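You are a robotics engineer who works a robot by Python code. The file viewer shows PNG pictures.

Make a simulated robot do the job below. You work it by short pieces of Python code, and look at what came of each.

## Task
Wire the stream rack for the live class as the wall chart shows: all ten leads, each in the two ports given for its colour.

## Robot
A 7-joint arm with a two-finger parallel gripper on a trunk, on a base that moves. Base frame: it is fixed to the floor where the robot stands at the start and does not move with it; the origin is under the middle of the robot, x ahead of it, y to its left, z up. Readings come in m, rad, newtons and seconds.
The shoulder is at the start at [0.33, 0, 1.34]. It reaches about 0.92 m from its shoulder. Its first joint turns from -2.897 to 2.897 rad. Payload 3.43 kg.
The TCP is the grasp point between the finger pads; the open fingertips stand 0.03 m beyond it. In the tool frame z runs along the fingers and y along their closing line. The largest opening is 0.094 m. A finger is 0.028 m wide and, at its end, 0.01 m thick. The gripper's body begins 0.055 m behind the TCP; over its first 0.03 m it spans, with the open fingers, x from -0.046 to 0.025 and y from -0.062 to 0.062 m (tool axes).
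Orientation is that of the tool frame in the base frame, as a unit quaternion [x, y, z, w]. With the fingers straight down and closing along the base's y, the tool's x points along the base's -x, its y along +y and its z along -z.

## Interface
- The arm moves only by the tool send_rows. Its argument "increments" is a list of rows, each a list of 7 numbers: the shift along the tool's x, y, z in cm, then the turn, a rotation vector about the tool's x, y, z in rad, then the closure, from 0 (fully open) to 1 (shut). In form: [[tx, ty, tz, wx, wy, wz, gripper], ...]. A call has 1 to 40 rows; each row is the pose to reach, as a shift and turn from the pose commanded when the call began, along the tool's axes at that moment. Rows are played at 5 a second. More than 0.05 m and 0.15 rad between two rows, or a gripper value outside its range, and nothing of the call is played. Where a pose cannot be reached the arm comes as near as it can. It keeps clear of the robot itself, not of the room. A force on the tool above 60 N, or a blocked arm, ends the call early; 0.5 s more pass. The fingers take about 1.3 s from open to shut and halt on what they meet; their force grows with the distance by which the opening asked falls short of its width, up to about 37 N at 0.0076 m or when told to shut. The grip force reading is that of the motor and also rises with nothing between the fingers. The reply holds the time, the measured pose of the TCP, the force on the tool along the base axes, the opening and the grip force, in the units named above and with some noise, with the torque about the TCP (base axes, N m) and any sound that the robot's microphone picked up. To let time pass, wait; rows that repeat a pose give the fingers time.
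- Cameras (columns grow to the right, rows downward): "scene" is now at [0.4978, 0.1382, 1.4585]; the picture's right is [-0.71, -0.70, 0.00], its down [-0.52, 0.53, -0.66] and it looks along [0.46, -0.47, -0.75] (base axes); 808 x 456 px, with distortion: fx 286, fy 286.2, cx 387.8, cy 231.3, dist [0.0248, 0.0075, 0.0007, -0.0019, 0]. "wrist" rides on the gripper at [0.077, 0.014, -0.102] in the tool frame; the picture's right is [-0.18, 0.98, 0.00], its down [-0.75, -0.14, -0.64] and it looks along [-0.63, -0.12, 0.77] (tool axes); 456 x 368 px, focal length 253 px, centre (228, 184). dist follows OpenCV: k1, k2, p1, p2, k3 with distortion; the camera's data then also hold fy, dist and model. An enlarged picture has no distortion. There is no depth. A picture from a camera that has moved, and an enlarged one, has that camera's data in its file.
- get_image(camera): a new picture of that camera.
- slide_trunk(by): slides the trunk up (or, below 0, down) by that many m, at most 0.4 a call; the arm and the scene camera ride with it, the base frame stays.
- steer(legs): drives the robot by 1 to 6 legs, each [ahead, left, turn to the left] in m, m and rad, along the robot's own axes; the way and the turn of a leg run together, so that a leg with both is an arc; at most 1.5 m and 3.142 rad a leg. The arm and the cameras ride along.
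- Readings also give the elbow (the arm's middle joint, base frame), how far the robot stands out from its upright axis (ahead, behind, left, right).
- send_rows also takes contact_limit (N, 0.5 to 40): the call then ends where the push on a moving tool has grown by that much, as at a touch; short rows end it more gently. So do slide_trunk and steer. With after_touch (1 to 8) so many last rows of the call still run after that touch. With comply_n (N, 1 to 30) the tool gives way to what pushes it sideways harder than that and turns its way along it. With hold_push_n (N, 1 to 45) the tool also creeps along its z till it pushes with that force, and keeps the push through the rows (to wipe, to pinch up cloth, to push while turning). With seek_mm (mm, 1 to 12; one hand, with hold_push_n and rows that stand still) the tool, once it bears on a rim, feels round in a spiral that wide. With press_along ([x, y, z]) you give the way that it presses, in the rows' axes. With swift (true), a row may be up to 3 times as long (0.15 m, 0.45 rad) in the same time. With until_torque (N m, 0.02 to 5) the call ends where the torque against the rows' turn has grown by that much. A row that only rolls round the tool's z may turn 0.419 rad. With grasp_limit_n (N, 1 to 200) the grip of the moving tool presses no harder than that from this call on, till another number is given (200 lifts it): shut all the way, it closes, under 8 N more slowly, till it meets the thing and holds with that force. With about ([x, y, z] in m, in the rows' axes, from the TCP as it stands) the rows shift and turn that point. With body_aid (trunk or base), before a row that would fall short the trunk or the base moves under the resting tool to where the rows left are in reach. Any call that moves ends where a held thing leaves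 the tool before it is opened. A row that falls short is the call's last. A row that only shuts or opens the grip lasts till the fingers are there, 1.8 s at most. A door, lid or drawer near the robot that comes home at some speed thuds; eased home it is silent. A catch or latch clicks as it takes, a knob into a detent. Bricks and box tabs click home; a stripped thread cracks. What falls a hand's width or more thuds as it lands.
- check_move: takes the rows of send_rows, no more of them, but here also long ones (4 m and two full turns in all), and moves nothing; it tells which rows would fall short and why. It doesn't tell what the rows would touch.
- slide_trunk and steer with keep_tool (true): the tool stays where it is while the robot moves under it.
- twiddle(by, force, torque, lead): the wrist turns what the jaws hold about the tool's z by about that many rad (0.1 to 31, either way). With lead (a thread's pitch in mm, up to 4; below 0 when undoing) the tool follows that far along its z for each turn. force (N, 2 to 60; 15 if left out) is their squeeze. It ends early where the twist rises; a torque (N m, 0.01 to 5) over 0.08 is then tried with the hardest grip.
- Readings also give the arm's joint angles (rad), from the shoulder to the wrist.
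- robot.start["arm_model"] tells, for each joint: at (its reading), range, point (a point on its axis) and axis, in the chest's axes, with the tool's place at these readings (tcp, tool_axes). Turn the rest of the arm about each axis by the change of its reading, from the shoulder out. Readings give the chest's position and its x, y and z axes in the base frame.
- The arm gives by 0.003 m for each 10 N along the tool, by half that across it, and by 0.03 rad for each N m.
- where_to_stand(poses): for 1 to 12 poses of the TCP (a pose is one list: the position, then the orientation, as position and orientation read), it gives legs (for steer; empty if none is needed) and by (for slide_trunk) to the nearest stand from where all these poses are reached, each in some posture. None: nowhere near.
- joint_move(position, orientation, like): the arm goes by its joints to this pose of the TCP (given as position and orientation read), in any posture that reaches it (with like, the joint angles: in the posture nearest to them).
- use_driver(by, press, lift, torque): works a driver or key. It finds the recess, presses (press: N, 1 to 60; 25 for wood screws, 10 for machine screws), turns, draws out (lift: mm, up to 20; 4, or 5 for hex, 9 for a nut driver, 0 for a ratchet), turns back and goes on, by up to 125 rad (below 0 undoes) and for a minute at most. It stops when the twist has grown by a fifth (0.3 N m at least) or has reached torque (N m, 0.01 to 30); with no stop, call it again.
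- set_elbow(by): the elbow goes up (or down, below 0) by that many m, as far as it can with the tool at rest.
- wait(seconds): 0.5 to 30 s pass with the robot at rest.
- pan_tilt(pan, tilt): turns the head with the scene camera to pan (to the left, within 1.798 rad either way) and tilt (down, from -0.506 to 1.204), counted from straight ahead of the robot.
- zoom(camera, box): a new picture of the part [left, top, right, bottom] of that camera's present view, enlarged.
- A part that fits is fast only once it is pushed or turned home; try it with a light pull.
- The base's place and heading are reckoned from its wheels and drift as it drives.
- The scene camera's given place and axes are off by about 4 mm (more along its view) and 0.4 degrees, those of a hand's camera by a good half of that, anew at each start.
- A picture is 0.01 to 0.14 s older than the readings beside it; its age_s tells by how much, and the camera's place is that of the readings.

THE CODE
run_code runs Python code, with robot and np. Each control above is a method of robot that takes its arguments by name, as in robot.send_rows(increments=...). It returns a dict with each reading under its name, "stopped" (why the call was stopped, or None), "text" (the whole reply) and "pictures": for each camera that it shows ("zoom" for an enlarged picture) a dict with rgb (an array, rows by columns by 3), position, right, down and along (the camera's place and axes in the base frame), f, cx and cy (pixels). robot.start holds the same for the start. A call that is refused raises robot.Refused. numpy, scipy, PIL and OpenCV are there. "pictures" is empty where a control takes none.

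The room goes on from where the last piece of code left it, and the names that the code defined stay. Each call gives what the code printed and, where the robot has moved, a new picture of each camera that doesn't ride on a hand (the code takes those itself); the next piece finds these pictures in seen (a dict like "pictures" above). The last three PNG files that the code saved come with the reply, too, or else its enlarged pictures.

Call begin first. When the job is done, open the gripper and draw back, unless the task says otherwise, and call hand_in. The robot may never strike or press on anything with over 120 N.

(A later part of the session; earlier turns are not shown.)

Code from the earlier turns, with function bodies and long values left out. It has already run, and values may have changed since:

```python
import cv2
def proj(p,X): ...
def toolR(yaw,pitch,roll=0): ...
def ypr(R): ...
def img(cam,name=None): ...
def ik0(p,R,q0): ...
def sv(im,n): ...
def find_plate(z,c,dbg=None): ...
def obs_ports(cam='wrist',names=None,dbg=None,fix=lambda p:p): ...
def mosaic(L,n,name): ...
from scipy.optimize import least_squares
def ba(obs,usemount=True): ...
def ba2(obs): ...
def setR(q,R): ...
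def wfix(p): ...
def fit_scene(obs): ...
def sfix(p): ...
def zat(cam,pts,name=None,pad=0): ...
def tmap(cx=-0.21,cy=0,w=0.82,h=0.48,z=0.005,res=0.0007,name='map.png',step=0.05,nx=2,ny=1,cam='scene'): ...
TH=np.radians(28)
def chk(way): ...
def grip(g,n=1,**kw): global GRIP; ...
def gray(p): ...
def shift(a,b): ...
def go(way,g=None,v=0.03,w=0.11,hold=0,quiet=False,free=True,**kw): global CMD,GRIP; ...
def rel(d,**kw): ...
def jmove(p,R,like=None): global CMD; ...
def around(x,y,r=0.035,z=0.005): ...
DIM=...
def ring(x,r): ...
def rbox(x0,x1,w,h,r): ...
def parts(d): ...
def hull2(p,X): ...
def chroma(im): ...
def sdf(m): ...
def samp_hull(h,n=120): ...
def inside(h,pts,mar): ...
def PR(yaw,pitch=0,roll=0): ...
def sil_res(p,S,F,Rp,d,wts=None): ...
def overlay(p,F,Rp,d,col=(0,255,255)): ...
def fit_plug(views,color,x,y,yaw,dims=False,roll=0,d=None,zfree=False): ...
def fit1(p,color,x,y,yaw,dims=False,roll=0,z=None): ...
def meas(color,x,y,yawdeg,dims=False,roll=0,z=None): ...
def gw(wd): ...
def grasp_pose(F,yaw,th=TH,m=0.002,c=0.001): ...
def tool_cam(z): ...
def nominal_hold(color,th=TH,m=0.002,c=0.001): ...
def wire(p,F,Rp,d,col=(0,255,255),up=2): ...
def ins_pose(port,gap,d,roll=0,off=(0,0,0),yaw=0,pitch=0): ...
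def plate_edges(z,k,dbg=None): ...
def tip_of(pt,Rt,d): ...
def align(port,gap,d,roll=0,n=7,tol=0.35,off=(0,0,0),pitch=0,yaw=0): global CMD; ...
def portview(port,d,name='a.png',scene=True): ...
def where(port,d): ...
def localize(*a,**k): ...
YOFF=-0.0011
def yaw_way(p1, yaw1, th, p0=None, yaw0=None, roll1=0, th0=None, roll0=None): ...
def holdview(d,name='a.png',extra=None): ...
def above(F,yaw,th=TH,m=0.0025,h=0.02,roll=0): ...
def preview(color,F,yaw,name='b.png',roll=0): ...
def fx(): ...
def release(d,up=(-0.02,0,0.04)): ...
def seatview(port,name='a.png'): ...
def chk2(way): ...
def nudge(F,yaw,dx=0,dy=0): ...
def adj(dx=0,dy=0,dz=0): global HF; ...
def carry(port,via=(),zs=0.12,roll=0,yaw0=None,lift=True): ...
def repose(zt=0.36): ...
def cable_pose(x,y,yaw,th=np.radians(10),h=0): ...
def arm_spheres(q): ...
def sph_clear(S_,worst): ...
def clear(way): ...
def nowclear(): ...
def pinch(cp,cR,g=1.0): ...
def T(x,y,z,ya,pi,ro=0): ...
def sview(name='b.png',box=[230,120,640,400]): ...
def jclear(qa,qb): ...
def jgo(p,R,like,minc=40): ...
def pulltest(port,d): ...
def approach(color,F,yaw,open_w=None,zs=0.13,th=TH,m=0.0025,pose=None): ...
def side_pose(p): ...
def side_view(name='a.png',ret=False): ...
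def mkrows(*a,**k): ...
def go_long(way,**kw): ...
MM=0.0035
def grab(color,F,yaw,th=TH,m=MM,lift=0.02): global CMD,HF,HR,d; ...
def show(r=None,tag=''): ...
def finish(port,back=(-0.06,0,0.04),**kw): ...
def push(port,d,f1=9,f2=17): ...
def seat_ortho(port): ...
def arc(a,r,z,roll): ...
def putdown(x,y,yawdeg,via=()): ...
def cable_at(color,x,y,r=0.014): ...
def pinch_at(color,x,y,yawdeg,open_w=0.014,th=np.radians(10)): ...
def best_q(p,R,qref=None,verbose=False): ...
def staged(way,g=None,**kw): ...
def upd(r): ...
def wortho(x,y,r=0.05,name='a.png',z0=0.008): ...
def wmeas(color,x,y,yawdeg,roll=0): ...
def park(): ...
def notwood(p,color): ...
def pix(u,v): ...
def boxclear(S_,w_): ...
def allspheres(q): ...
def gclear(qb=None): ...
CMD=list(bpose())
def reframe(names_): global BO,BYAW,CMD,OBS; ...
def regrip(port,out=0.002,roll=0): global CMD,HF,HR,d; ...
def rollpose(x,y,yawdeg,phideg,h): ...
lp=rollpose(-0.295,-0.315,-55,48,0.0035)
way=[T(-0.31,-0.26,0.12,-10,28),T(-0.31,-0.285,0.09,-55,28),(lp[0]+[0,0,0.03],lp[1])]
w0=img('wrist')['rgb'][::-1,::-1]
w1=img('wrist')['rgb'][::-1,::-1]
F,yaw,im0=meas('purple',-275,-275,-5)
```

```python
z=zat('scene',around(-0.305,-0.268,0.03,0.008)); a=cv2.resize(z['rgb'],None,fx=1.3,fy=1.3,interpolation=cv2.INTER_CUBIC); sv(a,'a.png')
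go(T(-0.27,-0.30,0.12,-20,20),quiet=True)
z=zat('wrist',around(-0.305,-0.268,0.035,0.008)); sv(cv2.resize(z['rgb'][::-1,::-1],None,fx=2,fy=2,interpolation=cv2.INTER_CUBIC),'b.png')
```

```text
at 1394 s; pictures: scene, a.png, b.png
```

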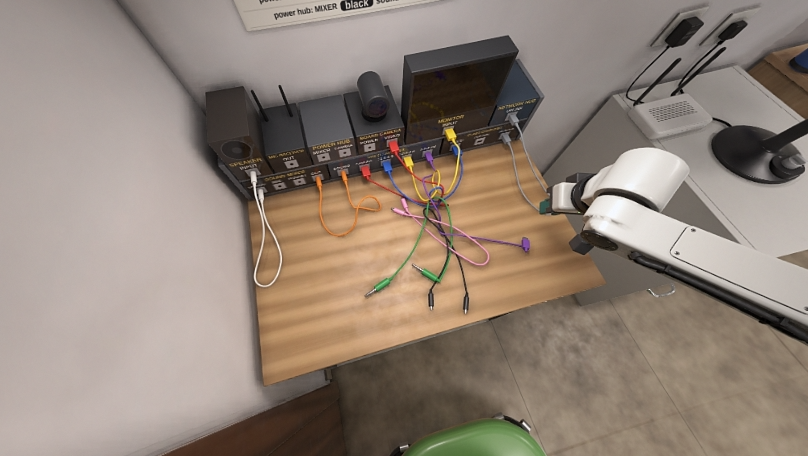

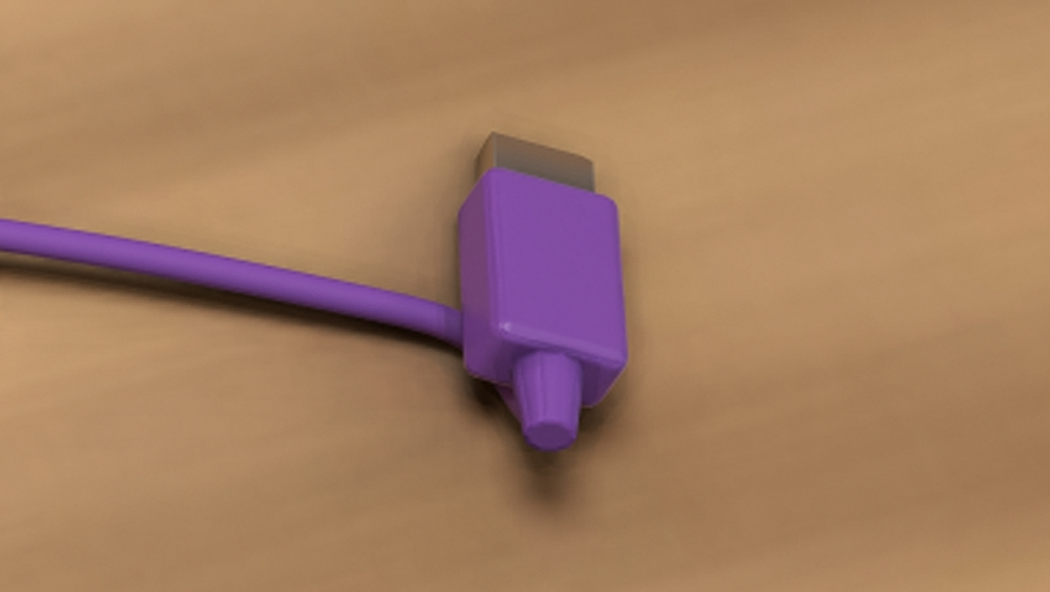

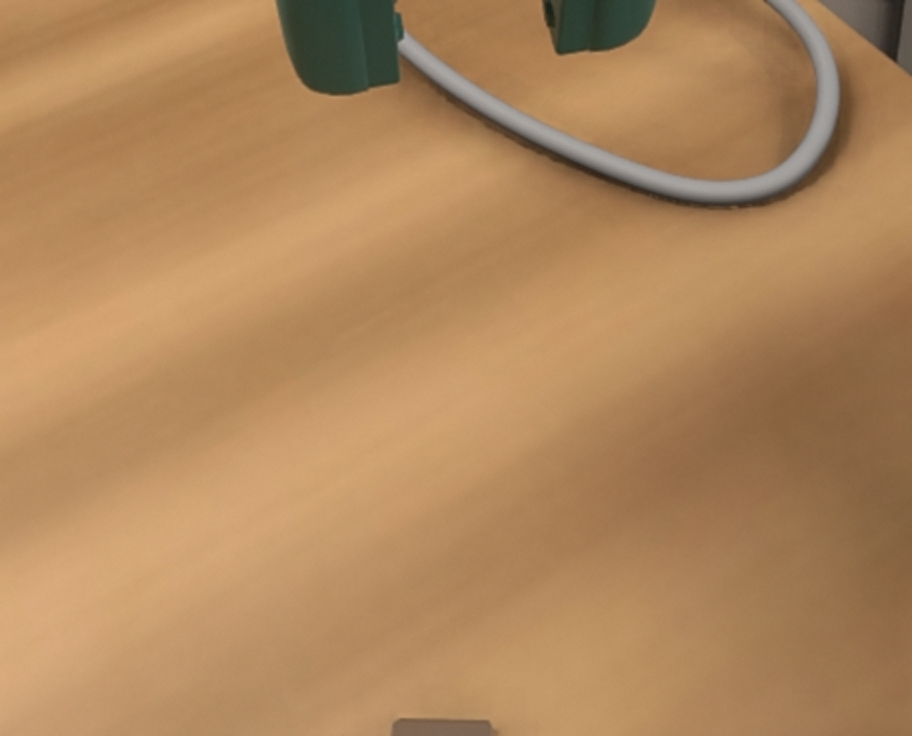

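```python
park()
z=zat('scene',around(-0.305,-0.268,0.03,0.008)); print(z['rgb'].shape)
d=DIM['usb']; L,W_,H=d['L'],d['W'],d['H']
obs=[([0,W_/2,H/2],(492,167)),([0,-W_/2,H/2],(617,201)),([-L,W_/2,H/2],(503,332)),([-L,-W_/2,H/2],(628,364)),([-L,W_/2,-H/2],(465,375)),([0,W_/2,-H/2],(458,212)),([-L,-W_/2,-H/2],(596,407)),([-L-0.011,0,0],(548,436)),([0.009,0.006,0.002],(494,132)),([0.009,-0.006,0.002],(592,158))]
def res_(x):
    R=PR(*x[3:]); P=np.array([o[0] for o in obs])@R.T+x[:3]
    e=(proj(z,P)-np.array([o[1] for o in obs])/1.3).ravel()
    low=min((x[:3]+R@np.array(c))[2] for c in [[0.008,0.006,-0.00225],[0.008,-0.006,-0.00225],[0,0.0075,-0.005],[0,-0.0075,-0.005]])
    return np.r_[e,low*20000]
s=least_squares(res_,[-0.29,-0.28,0.006,-0.5,-0.3,0],x_scale=[1e-3]*3+[0.05]*3); x=s.x
print(np.round(x[:3]*1000,1),np.round(np.degrees(x[3:]),1),np.round(s.fun,1))
Fp,Rpl=x[:3].copy(),PR(*x[3:]); a=overlay(z,Fp,Rpl,d); sv(a,'a.png')
```

```text
jgo [ 1.79  1.4  -1.9   2.09  1.08 -1.23  0.85] 0.0 {'table': 81, 'wall': 561, 'rack': 237, 'ymin': -493}
 t 1395.0 p [-310.  -419.3  218.6] ypr [-28.  17.   0.] F [-0.3  0.2  0. ] w 0.0147 elb [-0.7  -0.41  0.46] q7 0.9 
(455, 808, 3)
[-295.8 -277.     4.9] [-33.8 -21.    0. ] [-2.1 -6.6  7.4 -2.4 -4.6 -7.9  7.9 -0.9 -5.9  3.2 -5.7  3.1  0.7 10.   2.3  2.5 -1.5 -2.   1.4  0.4 -0.3]
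at 1395 s; pictures: scene, a.png
```

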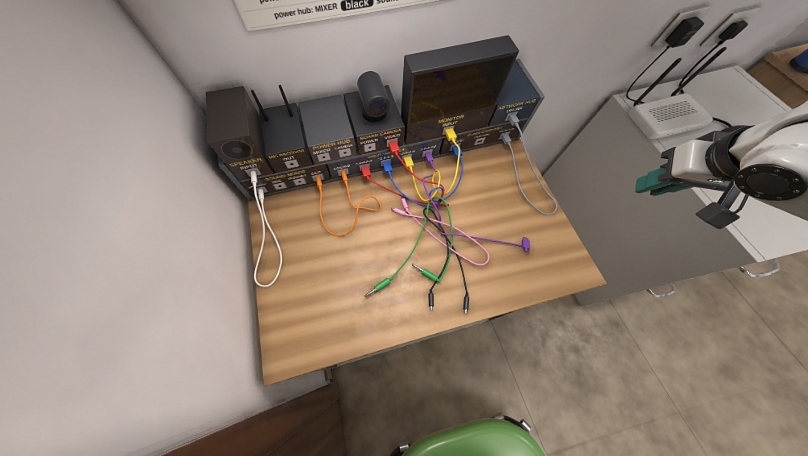

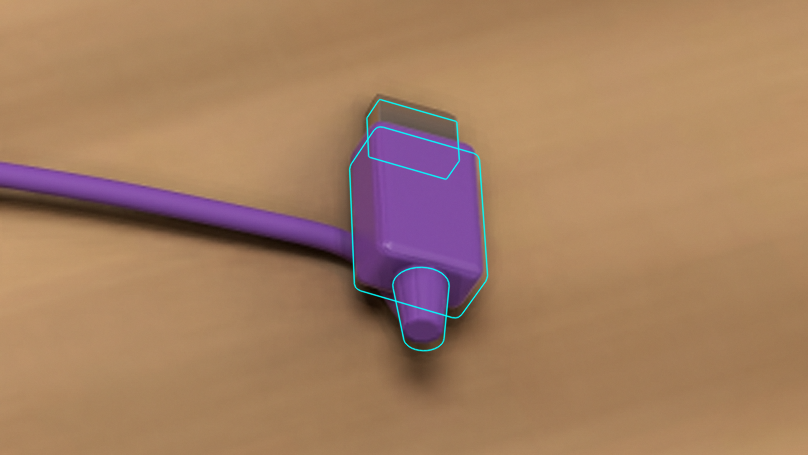

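```python
Fp=Fp+[0.0005,-0.0003,0.0005]; Rpl=PR(np.radians(-33.5),np.radians(-20),0)
HF,HR=nominal_hold('purple',TH,MM,-0.001); HF=HF+[0,-0.0009,0]
Rt=Rpl@HR.T; gp=Fp-Rt@HF; print(gp,np.degrees(ypr(Rt)))
if approach('purple',None,0,open_w=0.027,pose=(gp+[0,0,0.02],Rt)):
    z=zat('wrist',[Fp+Rpl@[a,b,c] for a in(-0.05,0.015) for b in(-0.03,0.03) for c in(-0.01,0.02)])
    sv(cv2.resize(overlay(z,Fp,Rpl,d)[::-1,::-1],None,fx=1.6,fy=1.6),'a.png')
```

```text
[-0.3106 -0.2661  0.041 ] [-33.5   8.    0. ]
jgo [ 1.66  1.13 -2.06  2.19  0.88 -1.45  1.21] 0.0 {'table': 90, 'wall': 544, 'rack': 264, 'ymin': -485}
 t 1396.2 p [-310.  -265.   129.2] ypr [-34.   8.  -0.] F [ 1.   0.3 -0.5] w 0.0147 elb [-0.65 -0.38  0.38] q7 1.3 
chk: every row is in reach {'table': 102, 'wall': 559, 'rack': 266, 'atable': 208, 'awall': 542, 'arack': 262}
 t 1397.9 p [-311.8 -264.2   60.1] ypr [-34.   8.  -0.] F [-0.  -0.2 -0.3] w 0.0268 elb [-0.65 -0.36  0.35] q7 1.2
at 1398 s; pictures: scene, a.png
```

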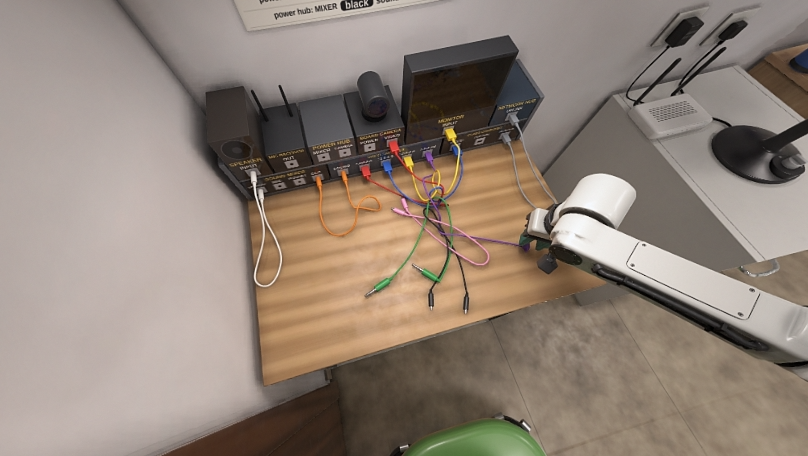

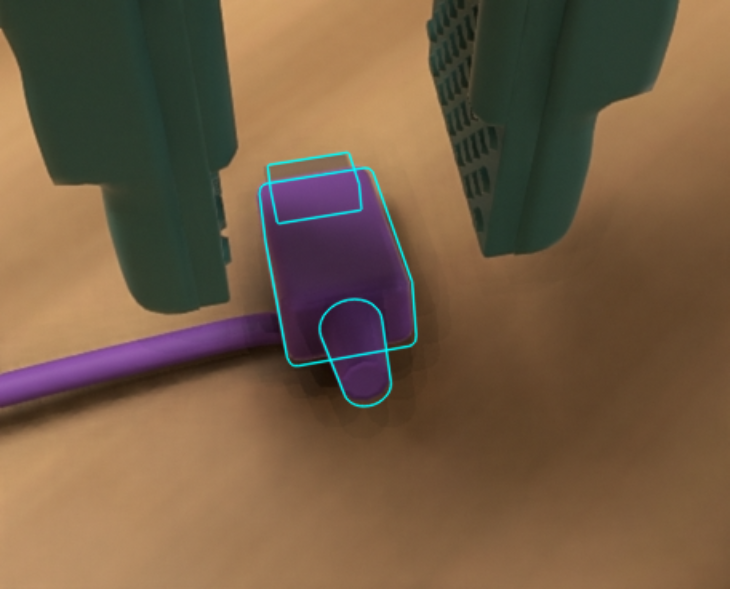

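```python
r=go((gp+[0,0,0.0005],Rt),v=0.002,contact_limit=2.5,hold=2); grip(1.0)
rel([0.005,0.003,0.04],v=0.007,hold=1,quiet=True); holdview(d); 
import shutil; shutil.copy('a.png','b.png')
sp=side_pose((-0.24,-0.24,0.13))
if chk2([T(-0.28,-0.26,0.11,0,28),sp]) and staged([T(-0.28,-0.26,0.11,0,28),sp],contact_limit=3):
    upd(robot.wait(seconds=0.5)); side_view('a.png')
```

```text
t 1400.7 p [-311.2 -266.2   41.3] ypr [-34.   8.  -0.] F [-0.1  0.2 -0.4] w 0.0268 elb [-0.65 -0.35  0.34] q7 1.2 
 t 1401.5 p [-310.8 -266.1   41.4] ypr [-34.   8.  -0.] F [-0.1 -0.2 -0.2] w 0.0147 elb [-0.65 -0.35  0.34] q7 1.2 
px/mm 10.7
chk: every row is in reach {'table': 101, 'wall': 561, 'rack': 257, 'atable': 164, 'awall': 539, 'arack': 264}
 t 1407.8 p [-268.5 -268.7  137.8] ypr [31. 54. 51.] F [-0.3  0.2 -0.6] w 0.0146 elb [-0.65 -0.38  0.37] q7 -0.6 
{'table': 157, 'wall': 679, 'rack': 297}
finger shift mm [-0.72 -2.66]
at 1408 s; pictures: scene, b.png, a.png
```

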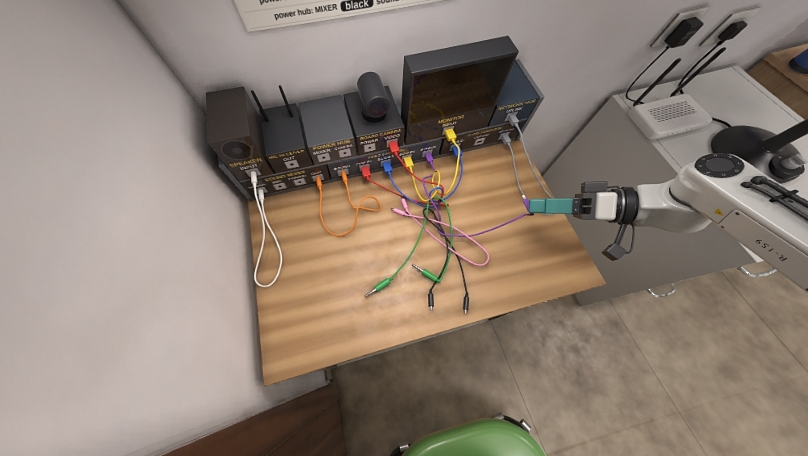

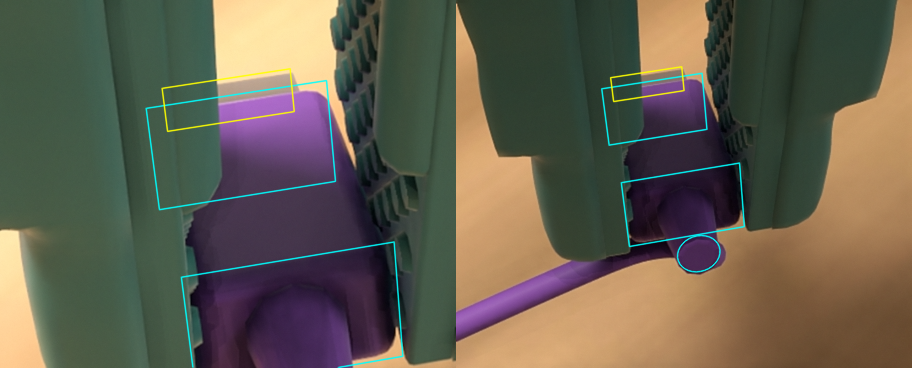

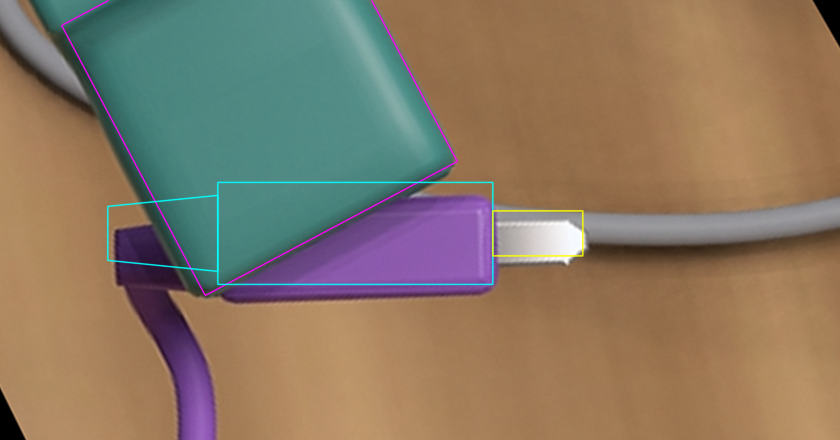

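```python
adj(0.3,0,-1.0); HR=HR@PR(0,np.radians(2.2),0); side_view('b.png')
ip,iR=ins_pose('pcCAP',0.012,d)
way=[T(-0.25,-0.26,0.11,0,28),(ip+[-0.06,0.0,0.03],iR),(ip+[-0.012,0,0.003],iR),(ip,iR)]
if chk2(way) and staged(way,contact_limit=3.5):
    print(align('pcCAP',0.003,d,n=9,tol=0.35)); portview('pcCAP',d)
```

```text
finger shift mm [-0.58 -2.64]
chk: every row is in reach {'table': 99, 'wall': 572, 'rack': 46, 'atable': 184, 'awall': 556, 'arack': 65}
 t 1420.5 p [ -49.7 -270.4   63.7] ypr [ 0. 26.  0.] F [0.3 0.6 0.2] w 0.0146 elb [-0.45 -0.32  0.38] q7 0.6 
{'table': 182, 'wall': 557, 'rack': 80}
  err [-9.64 -0.98  1.06] [-0.23  0.09 -0.18] (36, 39)
  err [ 0.92 -0.97 -0.41] [ 0.26 -0.14  0.33] (35, 41)
  err [-0.17  0.15 -0.6 ] [ 0.22 -0.09 -0.24] (36, 39)
  err [-0.01 -0.15  0.24] [-0.33 -0.06  0.24] (35, 41)
True
tip [-3.01 -0.15  0.24] (35, 41)
at 1423 s; pictures: scene, b.png, a.png
```

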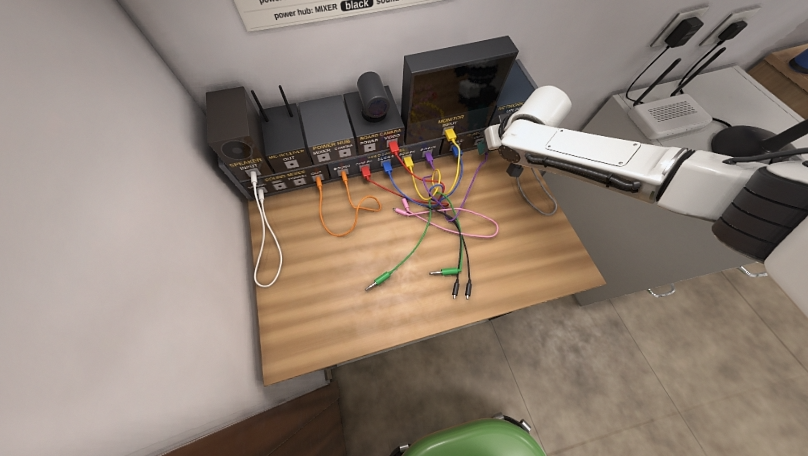

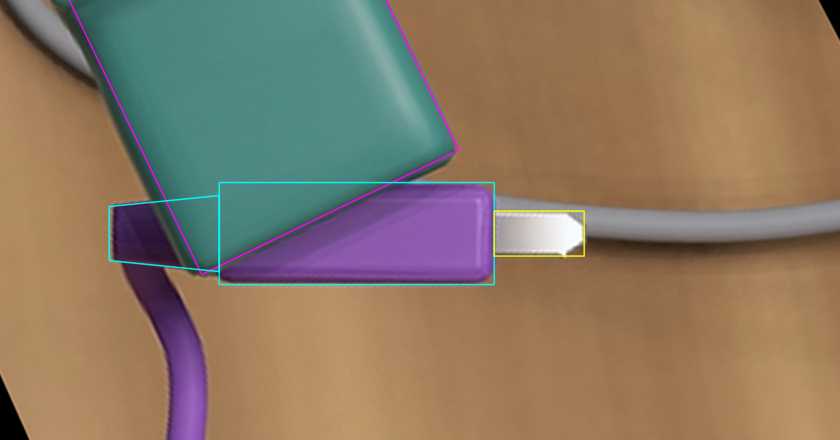

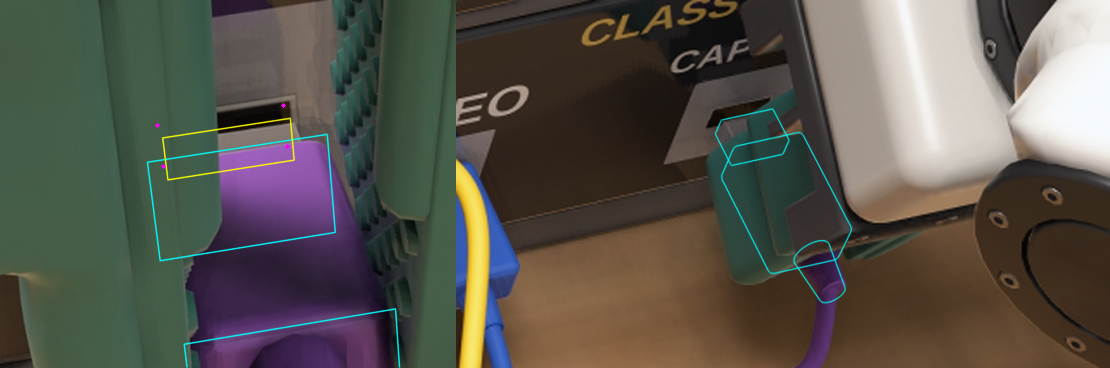

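```python
adj(0,0,-0.5); print(align('pcCAP',0.003,d,n=6,tol=0.35))
print(finish('pcCAP',back=(-0.05,0.0,0.06)))
```

```text
err [-0.01 -0.14 -0.26] [-0.33 -0.06  0.24] (35, 41)
True
  tip [-3.01 -0.14 -0.26] [-0.2 25.7  0.3] (35, 41)
  tip [ 3.78  0.27 -1.12] [-0.3 25.3  0.1] (33, 40)
 t 1431.0 p [ -27.7 -270.4   63.6] ypr [-0. 25. -0.] F [-4.1 -1.4  0. ] w 0.0146 elb [-0.43 -0.31  0.39] q7 0.6 STOP
   >> heard: snap
  tip [ 8.97 -0.02 -1.14] [-0.3 25.2 -0.2] (35, 38)
snap True depth 9.0 of 9.0
  tip [ 9.1   0.03 -1.2 ] [-0.4 25.5 -0. ] (34, 39)
  tip [ 8.92 -0.01 -1.06] [-0.3 25.9  0.2] (35, 39)
pull [ 3.4 -1.5 -1.3] moved -0.18
 t 1435.3 p [ -27.7 -270.7   63.8] ypr [ 0. 26.  0.] F [ 0.1 -0.  -0.4] w 0.0236 elb [-0.43 -0.31  0.39] q7 0.6 
jgo [ 1.79  1.4  -1.91  2.1   1.08 -1.24  0.85] 0.0 {'table': 126, 'wall': 559, 'rack': 65, 'ymin': -495}
 t 1439.8 p [-310.6 -420.2  219.8] ypr [-29.  17.   0.] F [0.3 0.3 0.3] w 0.0236 elb [-0.7  -0.41  0.47] q7 0.9 
True
at 1440 s; pictures: scene, a.png, map.png
```

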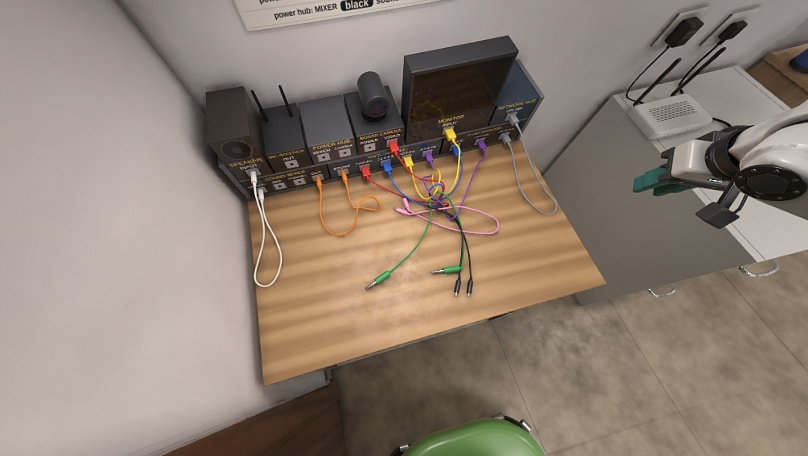

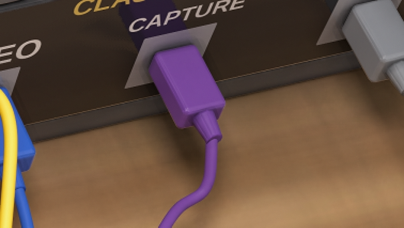

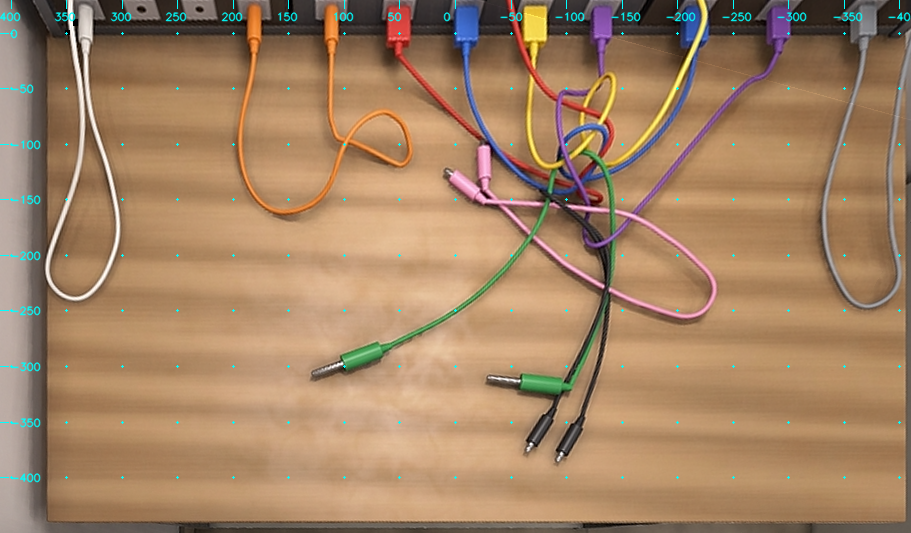

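```python
z=zat('scene',[[a,b,c] for a in(-0.25,-0.10) for b in(-0.17,-0.02) for c in (0,0.05)]); sv(cv2.resize(z['rgb'],None,fx=1.8,fy=1.8,interpolation=cv2.INTER_CUBIC),'a.png')
ZS=z
way=[T(-0.16,-0.22,0.17,20,10)]
if chk2(way):
    go(way,quiet=True,hold=3)
    ZW=img('wrist'); sv(cv2.resize(ZW['rgb'][::-1,::-1],None,fx=2,fy=2,interpolation=cv2.INTER_CUBIC),'b.png')
```

```text
chk: every row is in reach {'table': 211, 'wall': 539, 'rack': 128, 'atable': 316, 'awall': 516, 'arack': 136}
at 1442 s; pictures: scene, a.png, b.png
```

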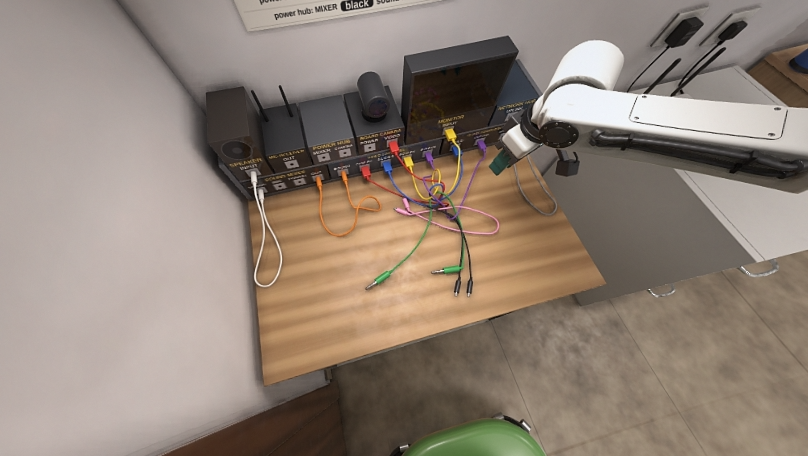

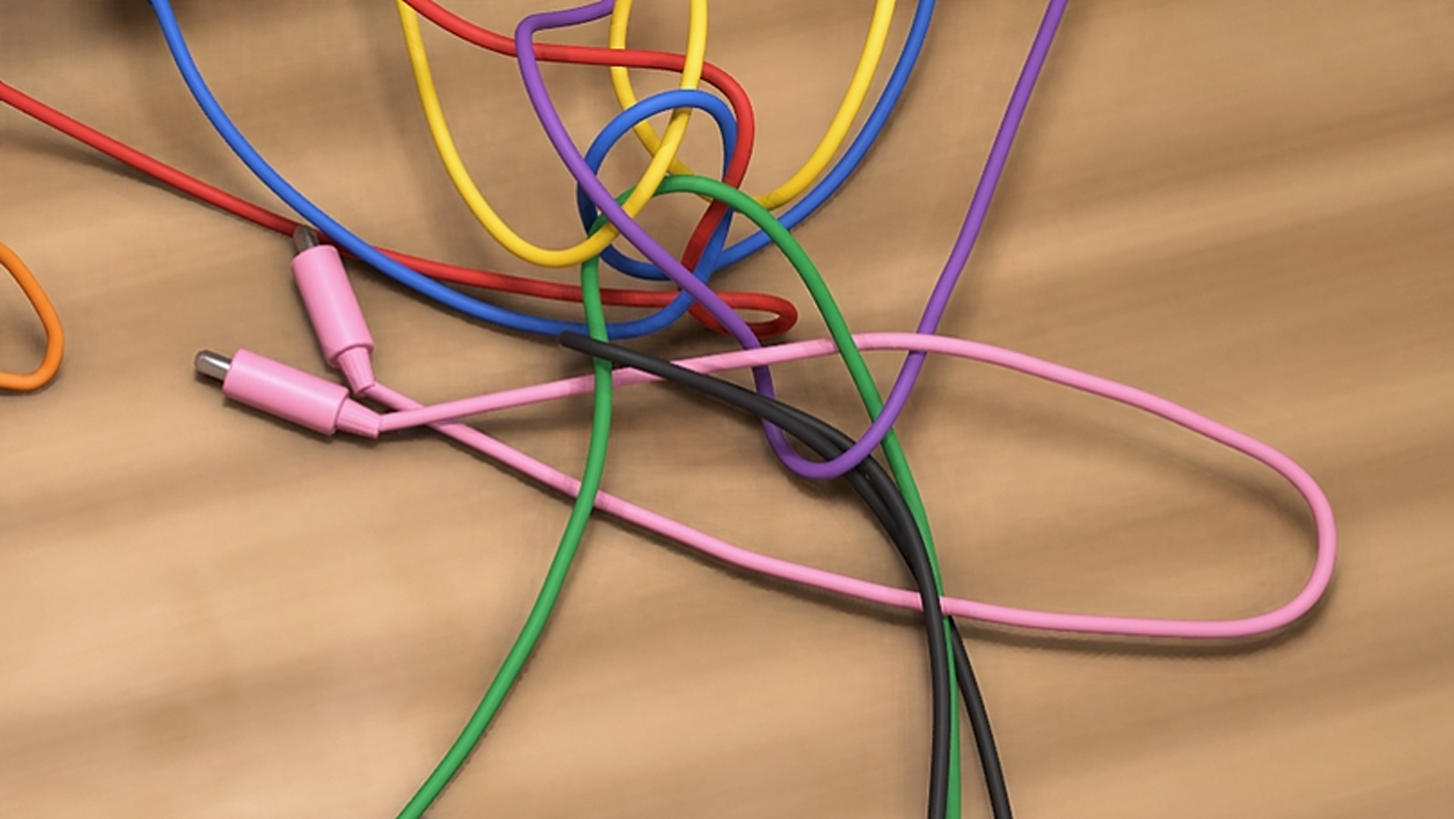

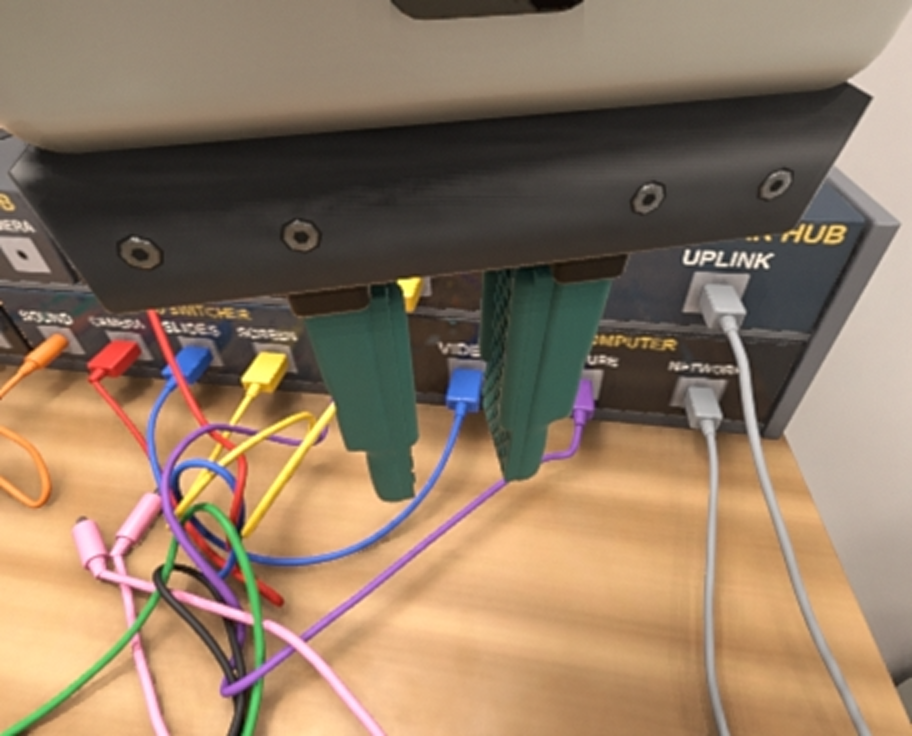

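```python
def ray_(p,u,v):
    dd=p['along']+p['right']*(u-p['cx'])/p['f']+p['down']*(v-p['cy'])/p['f']; return np.array(p['position']),dd/np.linalg.norm(dd)
def curve3(pa,ptsA,pb,polyB):
    polyB=np.array(polyB,float); t=np.linspace(0,len(polyB)-1,200); Q=np.c_[np.interp(t,range(len(polyB)),polyB[:,0]),np.interp(t,range(len(polyB)),polyB[:,1])]
    out=[]
    for u,v in ptsA:
        o,dd=ray_(pa,u,v); zs=np.linspace(-0.005,0.1,400); X=o+dd*((zs-o[2])/dd[2])[:,None]
        uv=proj(pb,X); D=np.linalg.norm(uv[:,None]-Q[None],axis=2).min(1); i=D.argmin(); out.append(X[i]); print(np.round(X[i]*1000,1),round(D[i],2))
    return np.array(out)
Bp_=[(456-1-u/2,368-1-v/2) for u,v in [(190,510),(205,507),(222,515),(238,535),(249,565),(256,600),(260,640),(259,680)]]
GC=curve3(ZS,[(u/1.8,v/1.8) for u,v in [(700,184),(745,203),(785,240),(818,292),(845,342),(870,395)]],ZW,Bp_)
```

```text
[-139.3 -101.8   61.1] 0.08
[-143.5 -112.2   55. ] 0.11
[-151.6 -120.1   48.4] 0.16
[-161.8 -126.3   38.9] 0.27
[-171.9 -130.9   30.8] 0.13
[-183.  -134.5   23.2] 0.06
at 1442 s; pictures: none, as the robot has not moved
```

```python
Gp=np.array([-0.1525,-0.1205,0.0475]); Rg=toolR(np.radians(38),np.radians(25))
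cp=Gp-Rg@[0,YOFF,0.023]; pre=cp+Rg@[0,0,-0.025]
way=[(pre+[0,0,0.05],Rg),(pre,Rg)]
if chk2(way):
    go_long(way,g=gw(0.013),v=0.015,hold=3)
    z=zat('wrist',[Gp+[a,b,c] for a in(-0.035,0.035) for b in(-0.035,0.035) for c in(-0.02,0.02)]); im=z['rgb'].copy()
    for P_ in GC: u,v=proj(z,P_); cv2.circle(im,(int(u),int(v)),2,(255,0,255),-1)
    sv(cv2.resize(im[::-1,::-1],None,fx=2,fy=2,interpolation=cv2.INTER_CUBIC),'a.png')
```

```text
chk: every row is in reach {'table': 126, 'wall': 472, 'rack': 129, 'atable': 225, 'awall': 471, 'arack': 141}
 t 1445.2 p [-169.7 -132.2   91.4] ypr [38. 25. -0.] F [-0.1 -0.1 -0.3] w 0.0128 elb [-0.52 -0.35  0.38] q7 0.2
at 1445 s; pictures: scene, a.png
```

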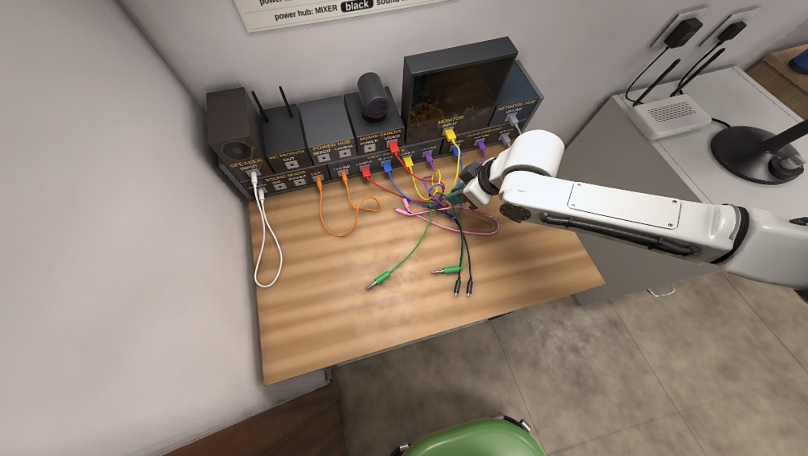

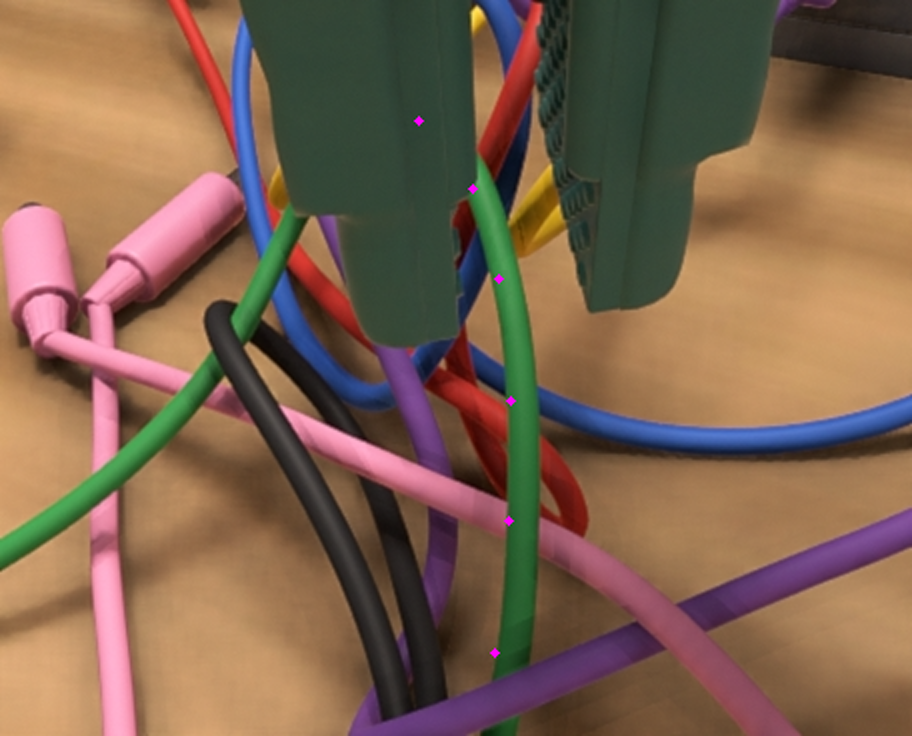

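```python
cp=cp+Rg@[0,-0.001,0.001]
r=go((cp,Rg),v=0.003,contact_limit=2.5,hold=1)
z=zat('wrist',[Gp+[a,b,c] for a in(-0.035,0.035) for b in(-0.035,0.035) for c in(-0.02,0.02)]); w0=z['rgb'][::-1,::-1]
grip(1.0)
z=zat('wrist',[Gp+[a,b,c] for a in(-0.035,0.035) for b in(-0.035,0.035) for c in(-0.02,0.02)]); w1=z['rgb'][::-1,::-1]
sv(cv2.resize(np.hstack([w0,w1]),None,fx=1.5,fy=1.5,interpolation=cv2.INTER_CUBIC),'a.png')
```

```text
t 1447.6 p [-161.3 -126.    68.2] ypr [38. 25. -0.] F [-0.7  0.4 -0.1] w 0.0129 elb [-0.5  -0.34  0.37] q7 0.2 
 t 1448.3 p [-161.1 -126.    67.9] ypr [38. 25. -0.] F [-0.7 -0.3  0.5] w 0.0026 elb [-0.5  -0.34  0.37] q7 0.2
at 1448 s; pictures: scene, a.png
```

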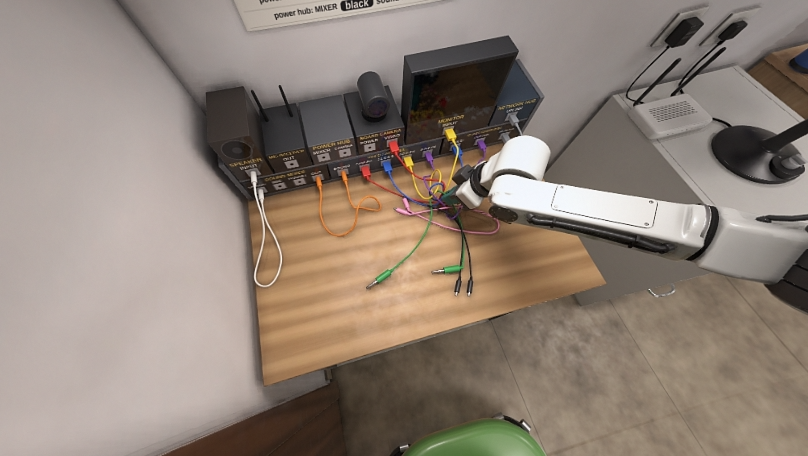

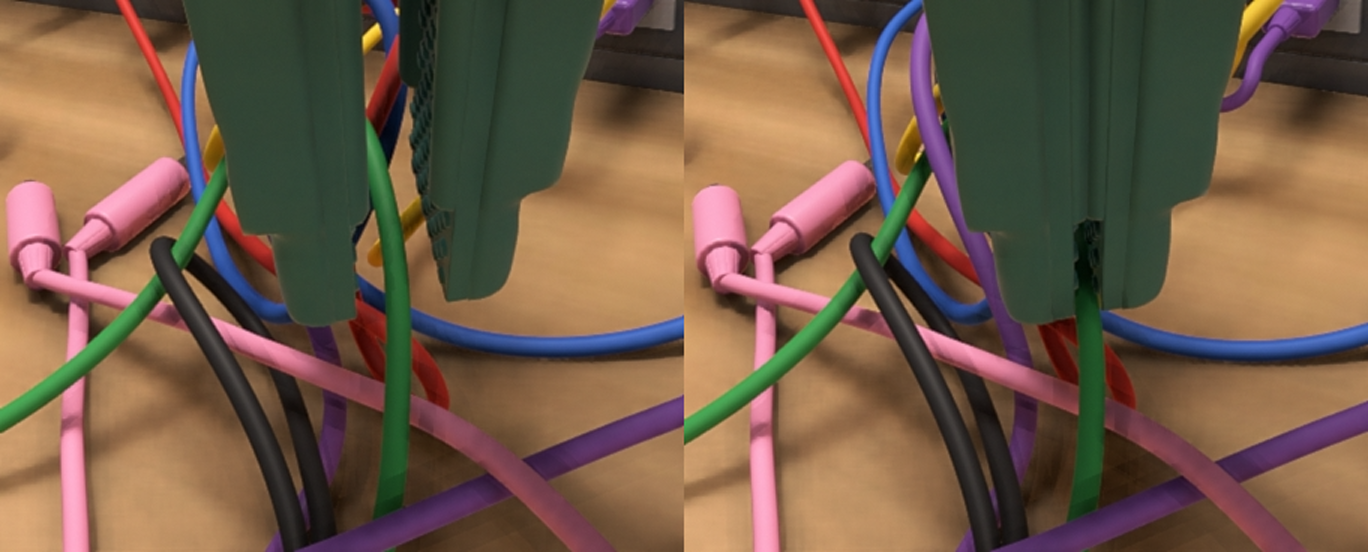

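```python
def tangle(name='a.png',X=(-0.36,-0.08),Y=(-0.25,0.12),Z=(0,0.15),s=1.6):
    z=zat('scene',[[a,b,c] for a in X for b in Y for c in Z]); sv(cv2.resize(z['rgb'],None,fx=s,fy=s,interpolation=cv2.INTER_CUBIC),name)
r=go(T(-0.18,-0.15,0.19,25,15),v=0.005,contact_limit=3); upd(robot.wait(seconds=1)); print(fx()); tangle()
sv(img('wrist')['rgb'][::-1,::-1],'b.png')
```

```text
t 1454.0 p [-179.7 -150.2  190.4] ypr [25. 15.  0.] F [-0.1 -0.7 -0.5] w 0.0027 elb [-0.5  -0.38  0.44] q7 0.5 
[ 0.16    0.0101 -0.49  ]
at 1456 s; pictures: scene, a.png, b.png
```

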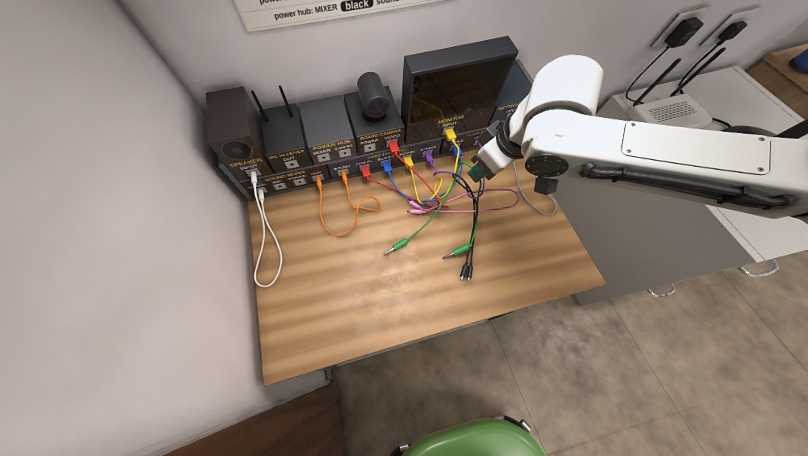

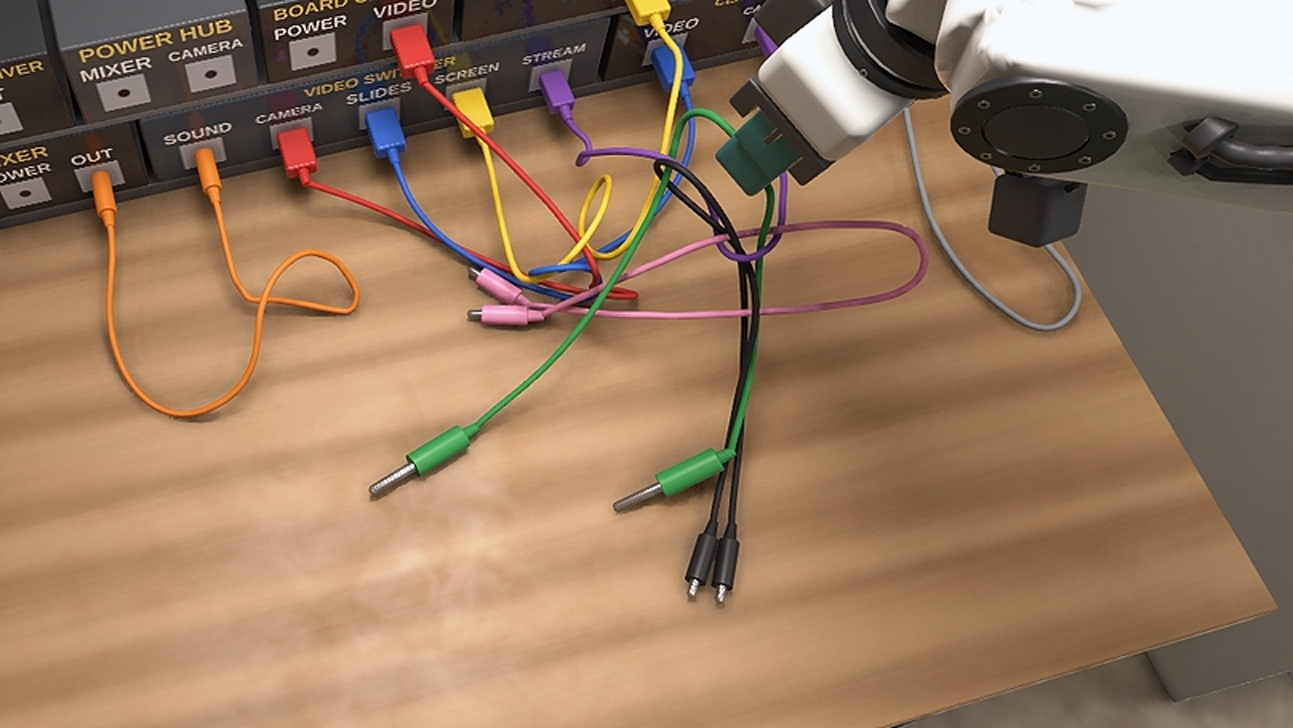

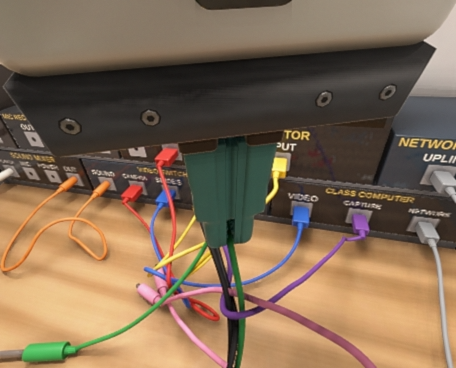

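```python
r=go(T(-0.215,-0.16,0.30,20,12),v=0.005,contact_limit=3); upd(robot.wait(seconds=1)); print(fx(),nowclear()); tangle(Z=(0,0.25))
sv(img('wrist')['rgb'][::-1,::-1],'b.png')
```

```text
t 1460.8 p [-214.1 -159.4  299.2] ypr [20. 12. -0.] F [ 0.  -0.2 -2. ] w 0.0026 elb [-0.52 -0.4   0.51] q7 0.7 
[ 0.1947  0.0548 -1.48  ] {'table': 429, 'wall': 476, 'rack': 270}
at 1463 s; pictures: scene, a.png, b.png
```

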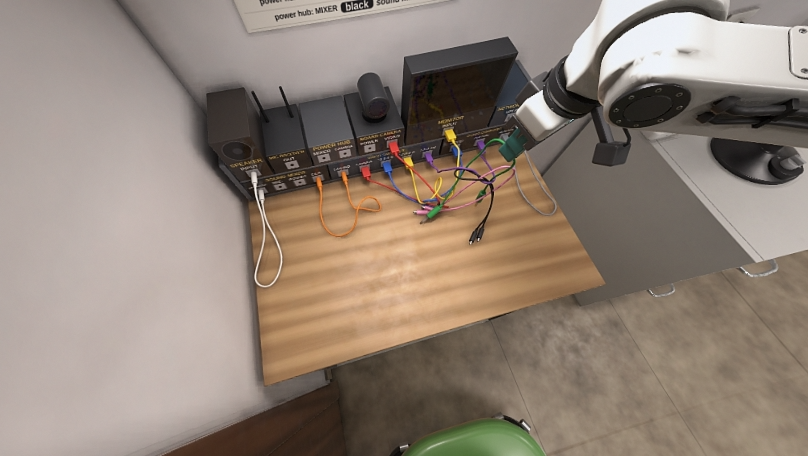

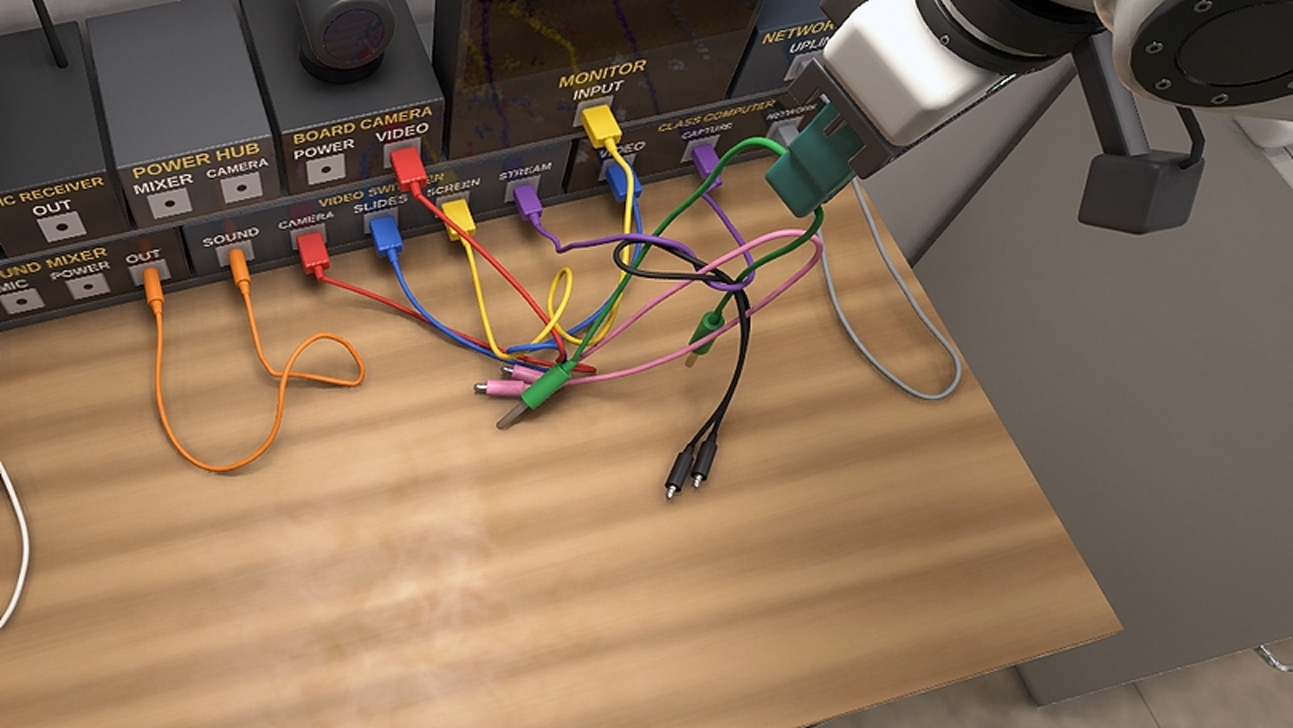

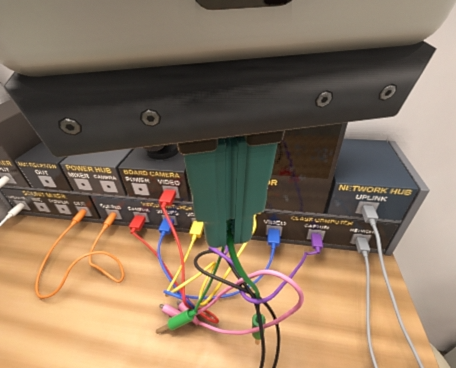

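```python
way=[T(-0.215,-0.15,0.39,20,12)]
if chk2(way):
    r=go(way,v=0.004,contact_limit=3); upd(robot.wait(seconds=1)); print(fx(),nowclear()); tangle(X=(-0.3,-0.08),Y=(-0.22,0.0),Z=(0,0.3))
    z=zat('wrist',[[a,b,c] for a in(-0.28,-0.1) for b in(-0.22,-0.05) for c in(0,0.2)]); sv(cv2.resize(z['rgb'][::-1,::-1],None,fx=2,fy=2,interpolation=cv2.INTER_CUBIC),'b.png')
```

```text
chk: every row is in reach {'table': 353, 'wall': 470, 'rack': 202, 'atable': 451, 'awall': 462, 'arack': 267}
 t 1468.2 p [-215.  -150.9  389.4] ypr [20. 12. -0.] F [ 1.1  0.1 -2.9] w 0.0026 elb [-0.51 -0.4   0.56] q7 0.7 
[ 0.6376 -0.0203 -2.19  ] {'table': 484, 'wall': 468, 'rack': 331}
at 1470 s; pictures: scene, a.png, b.png
```

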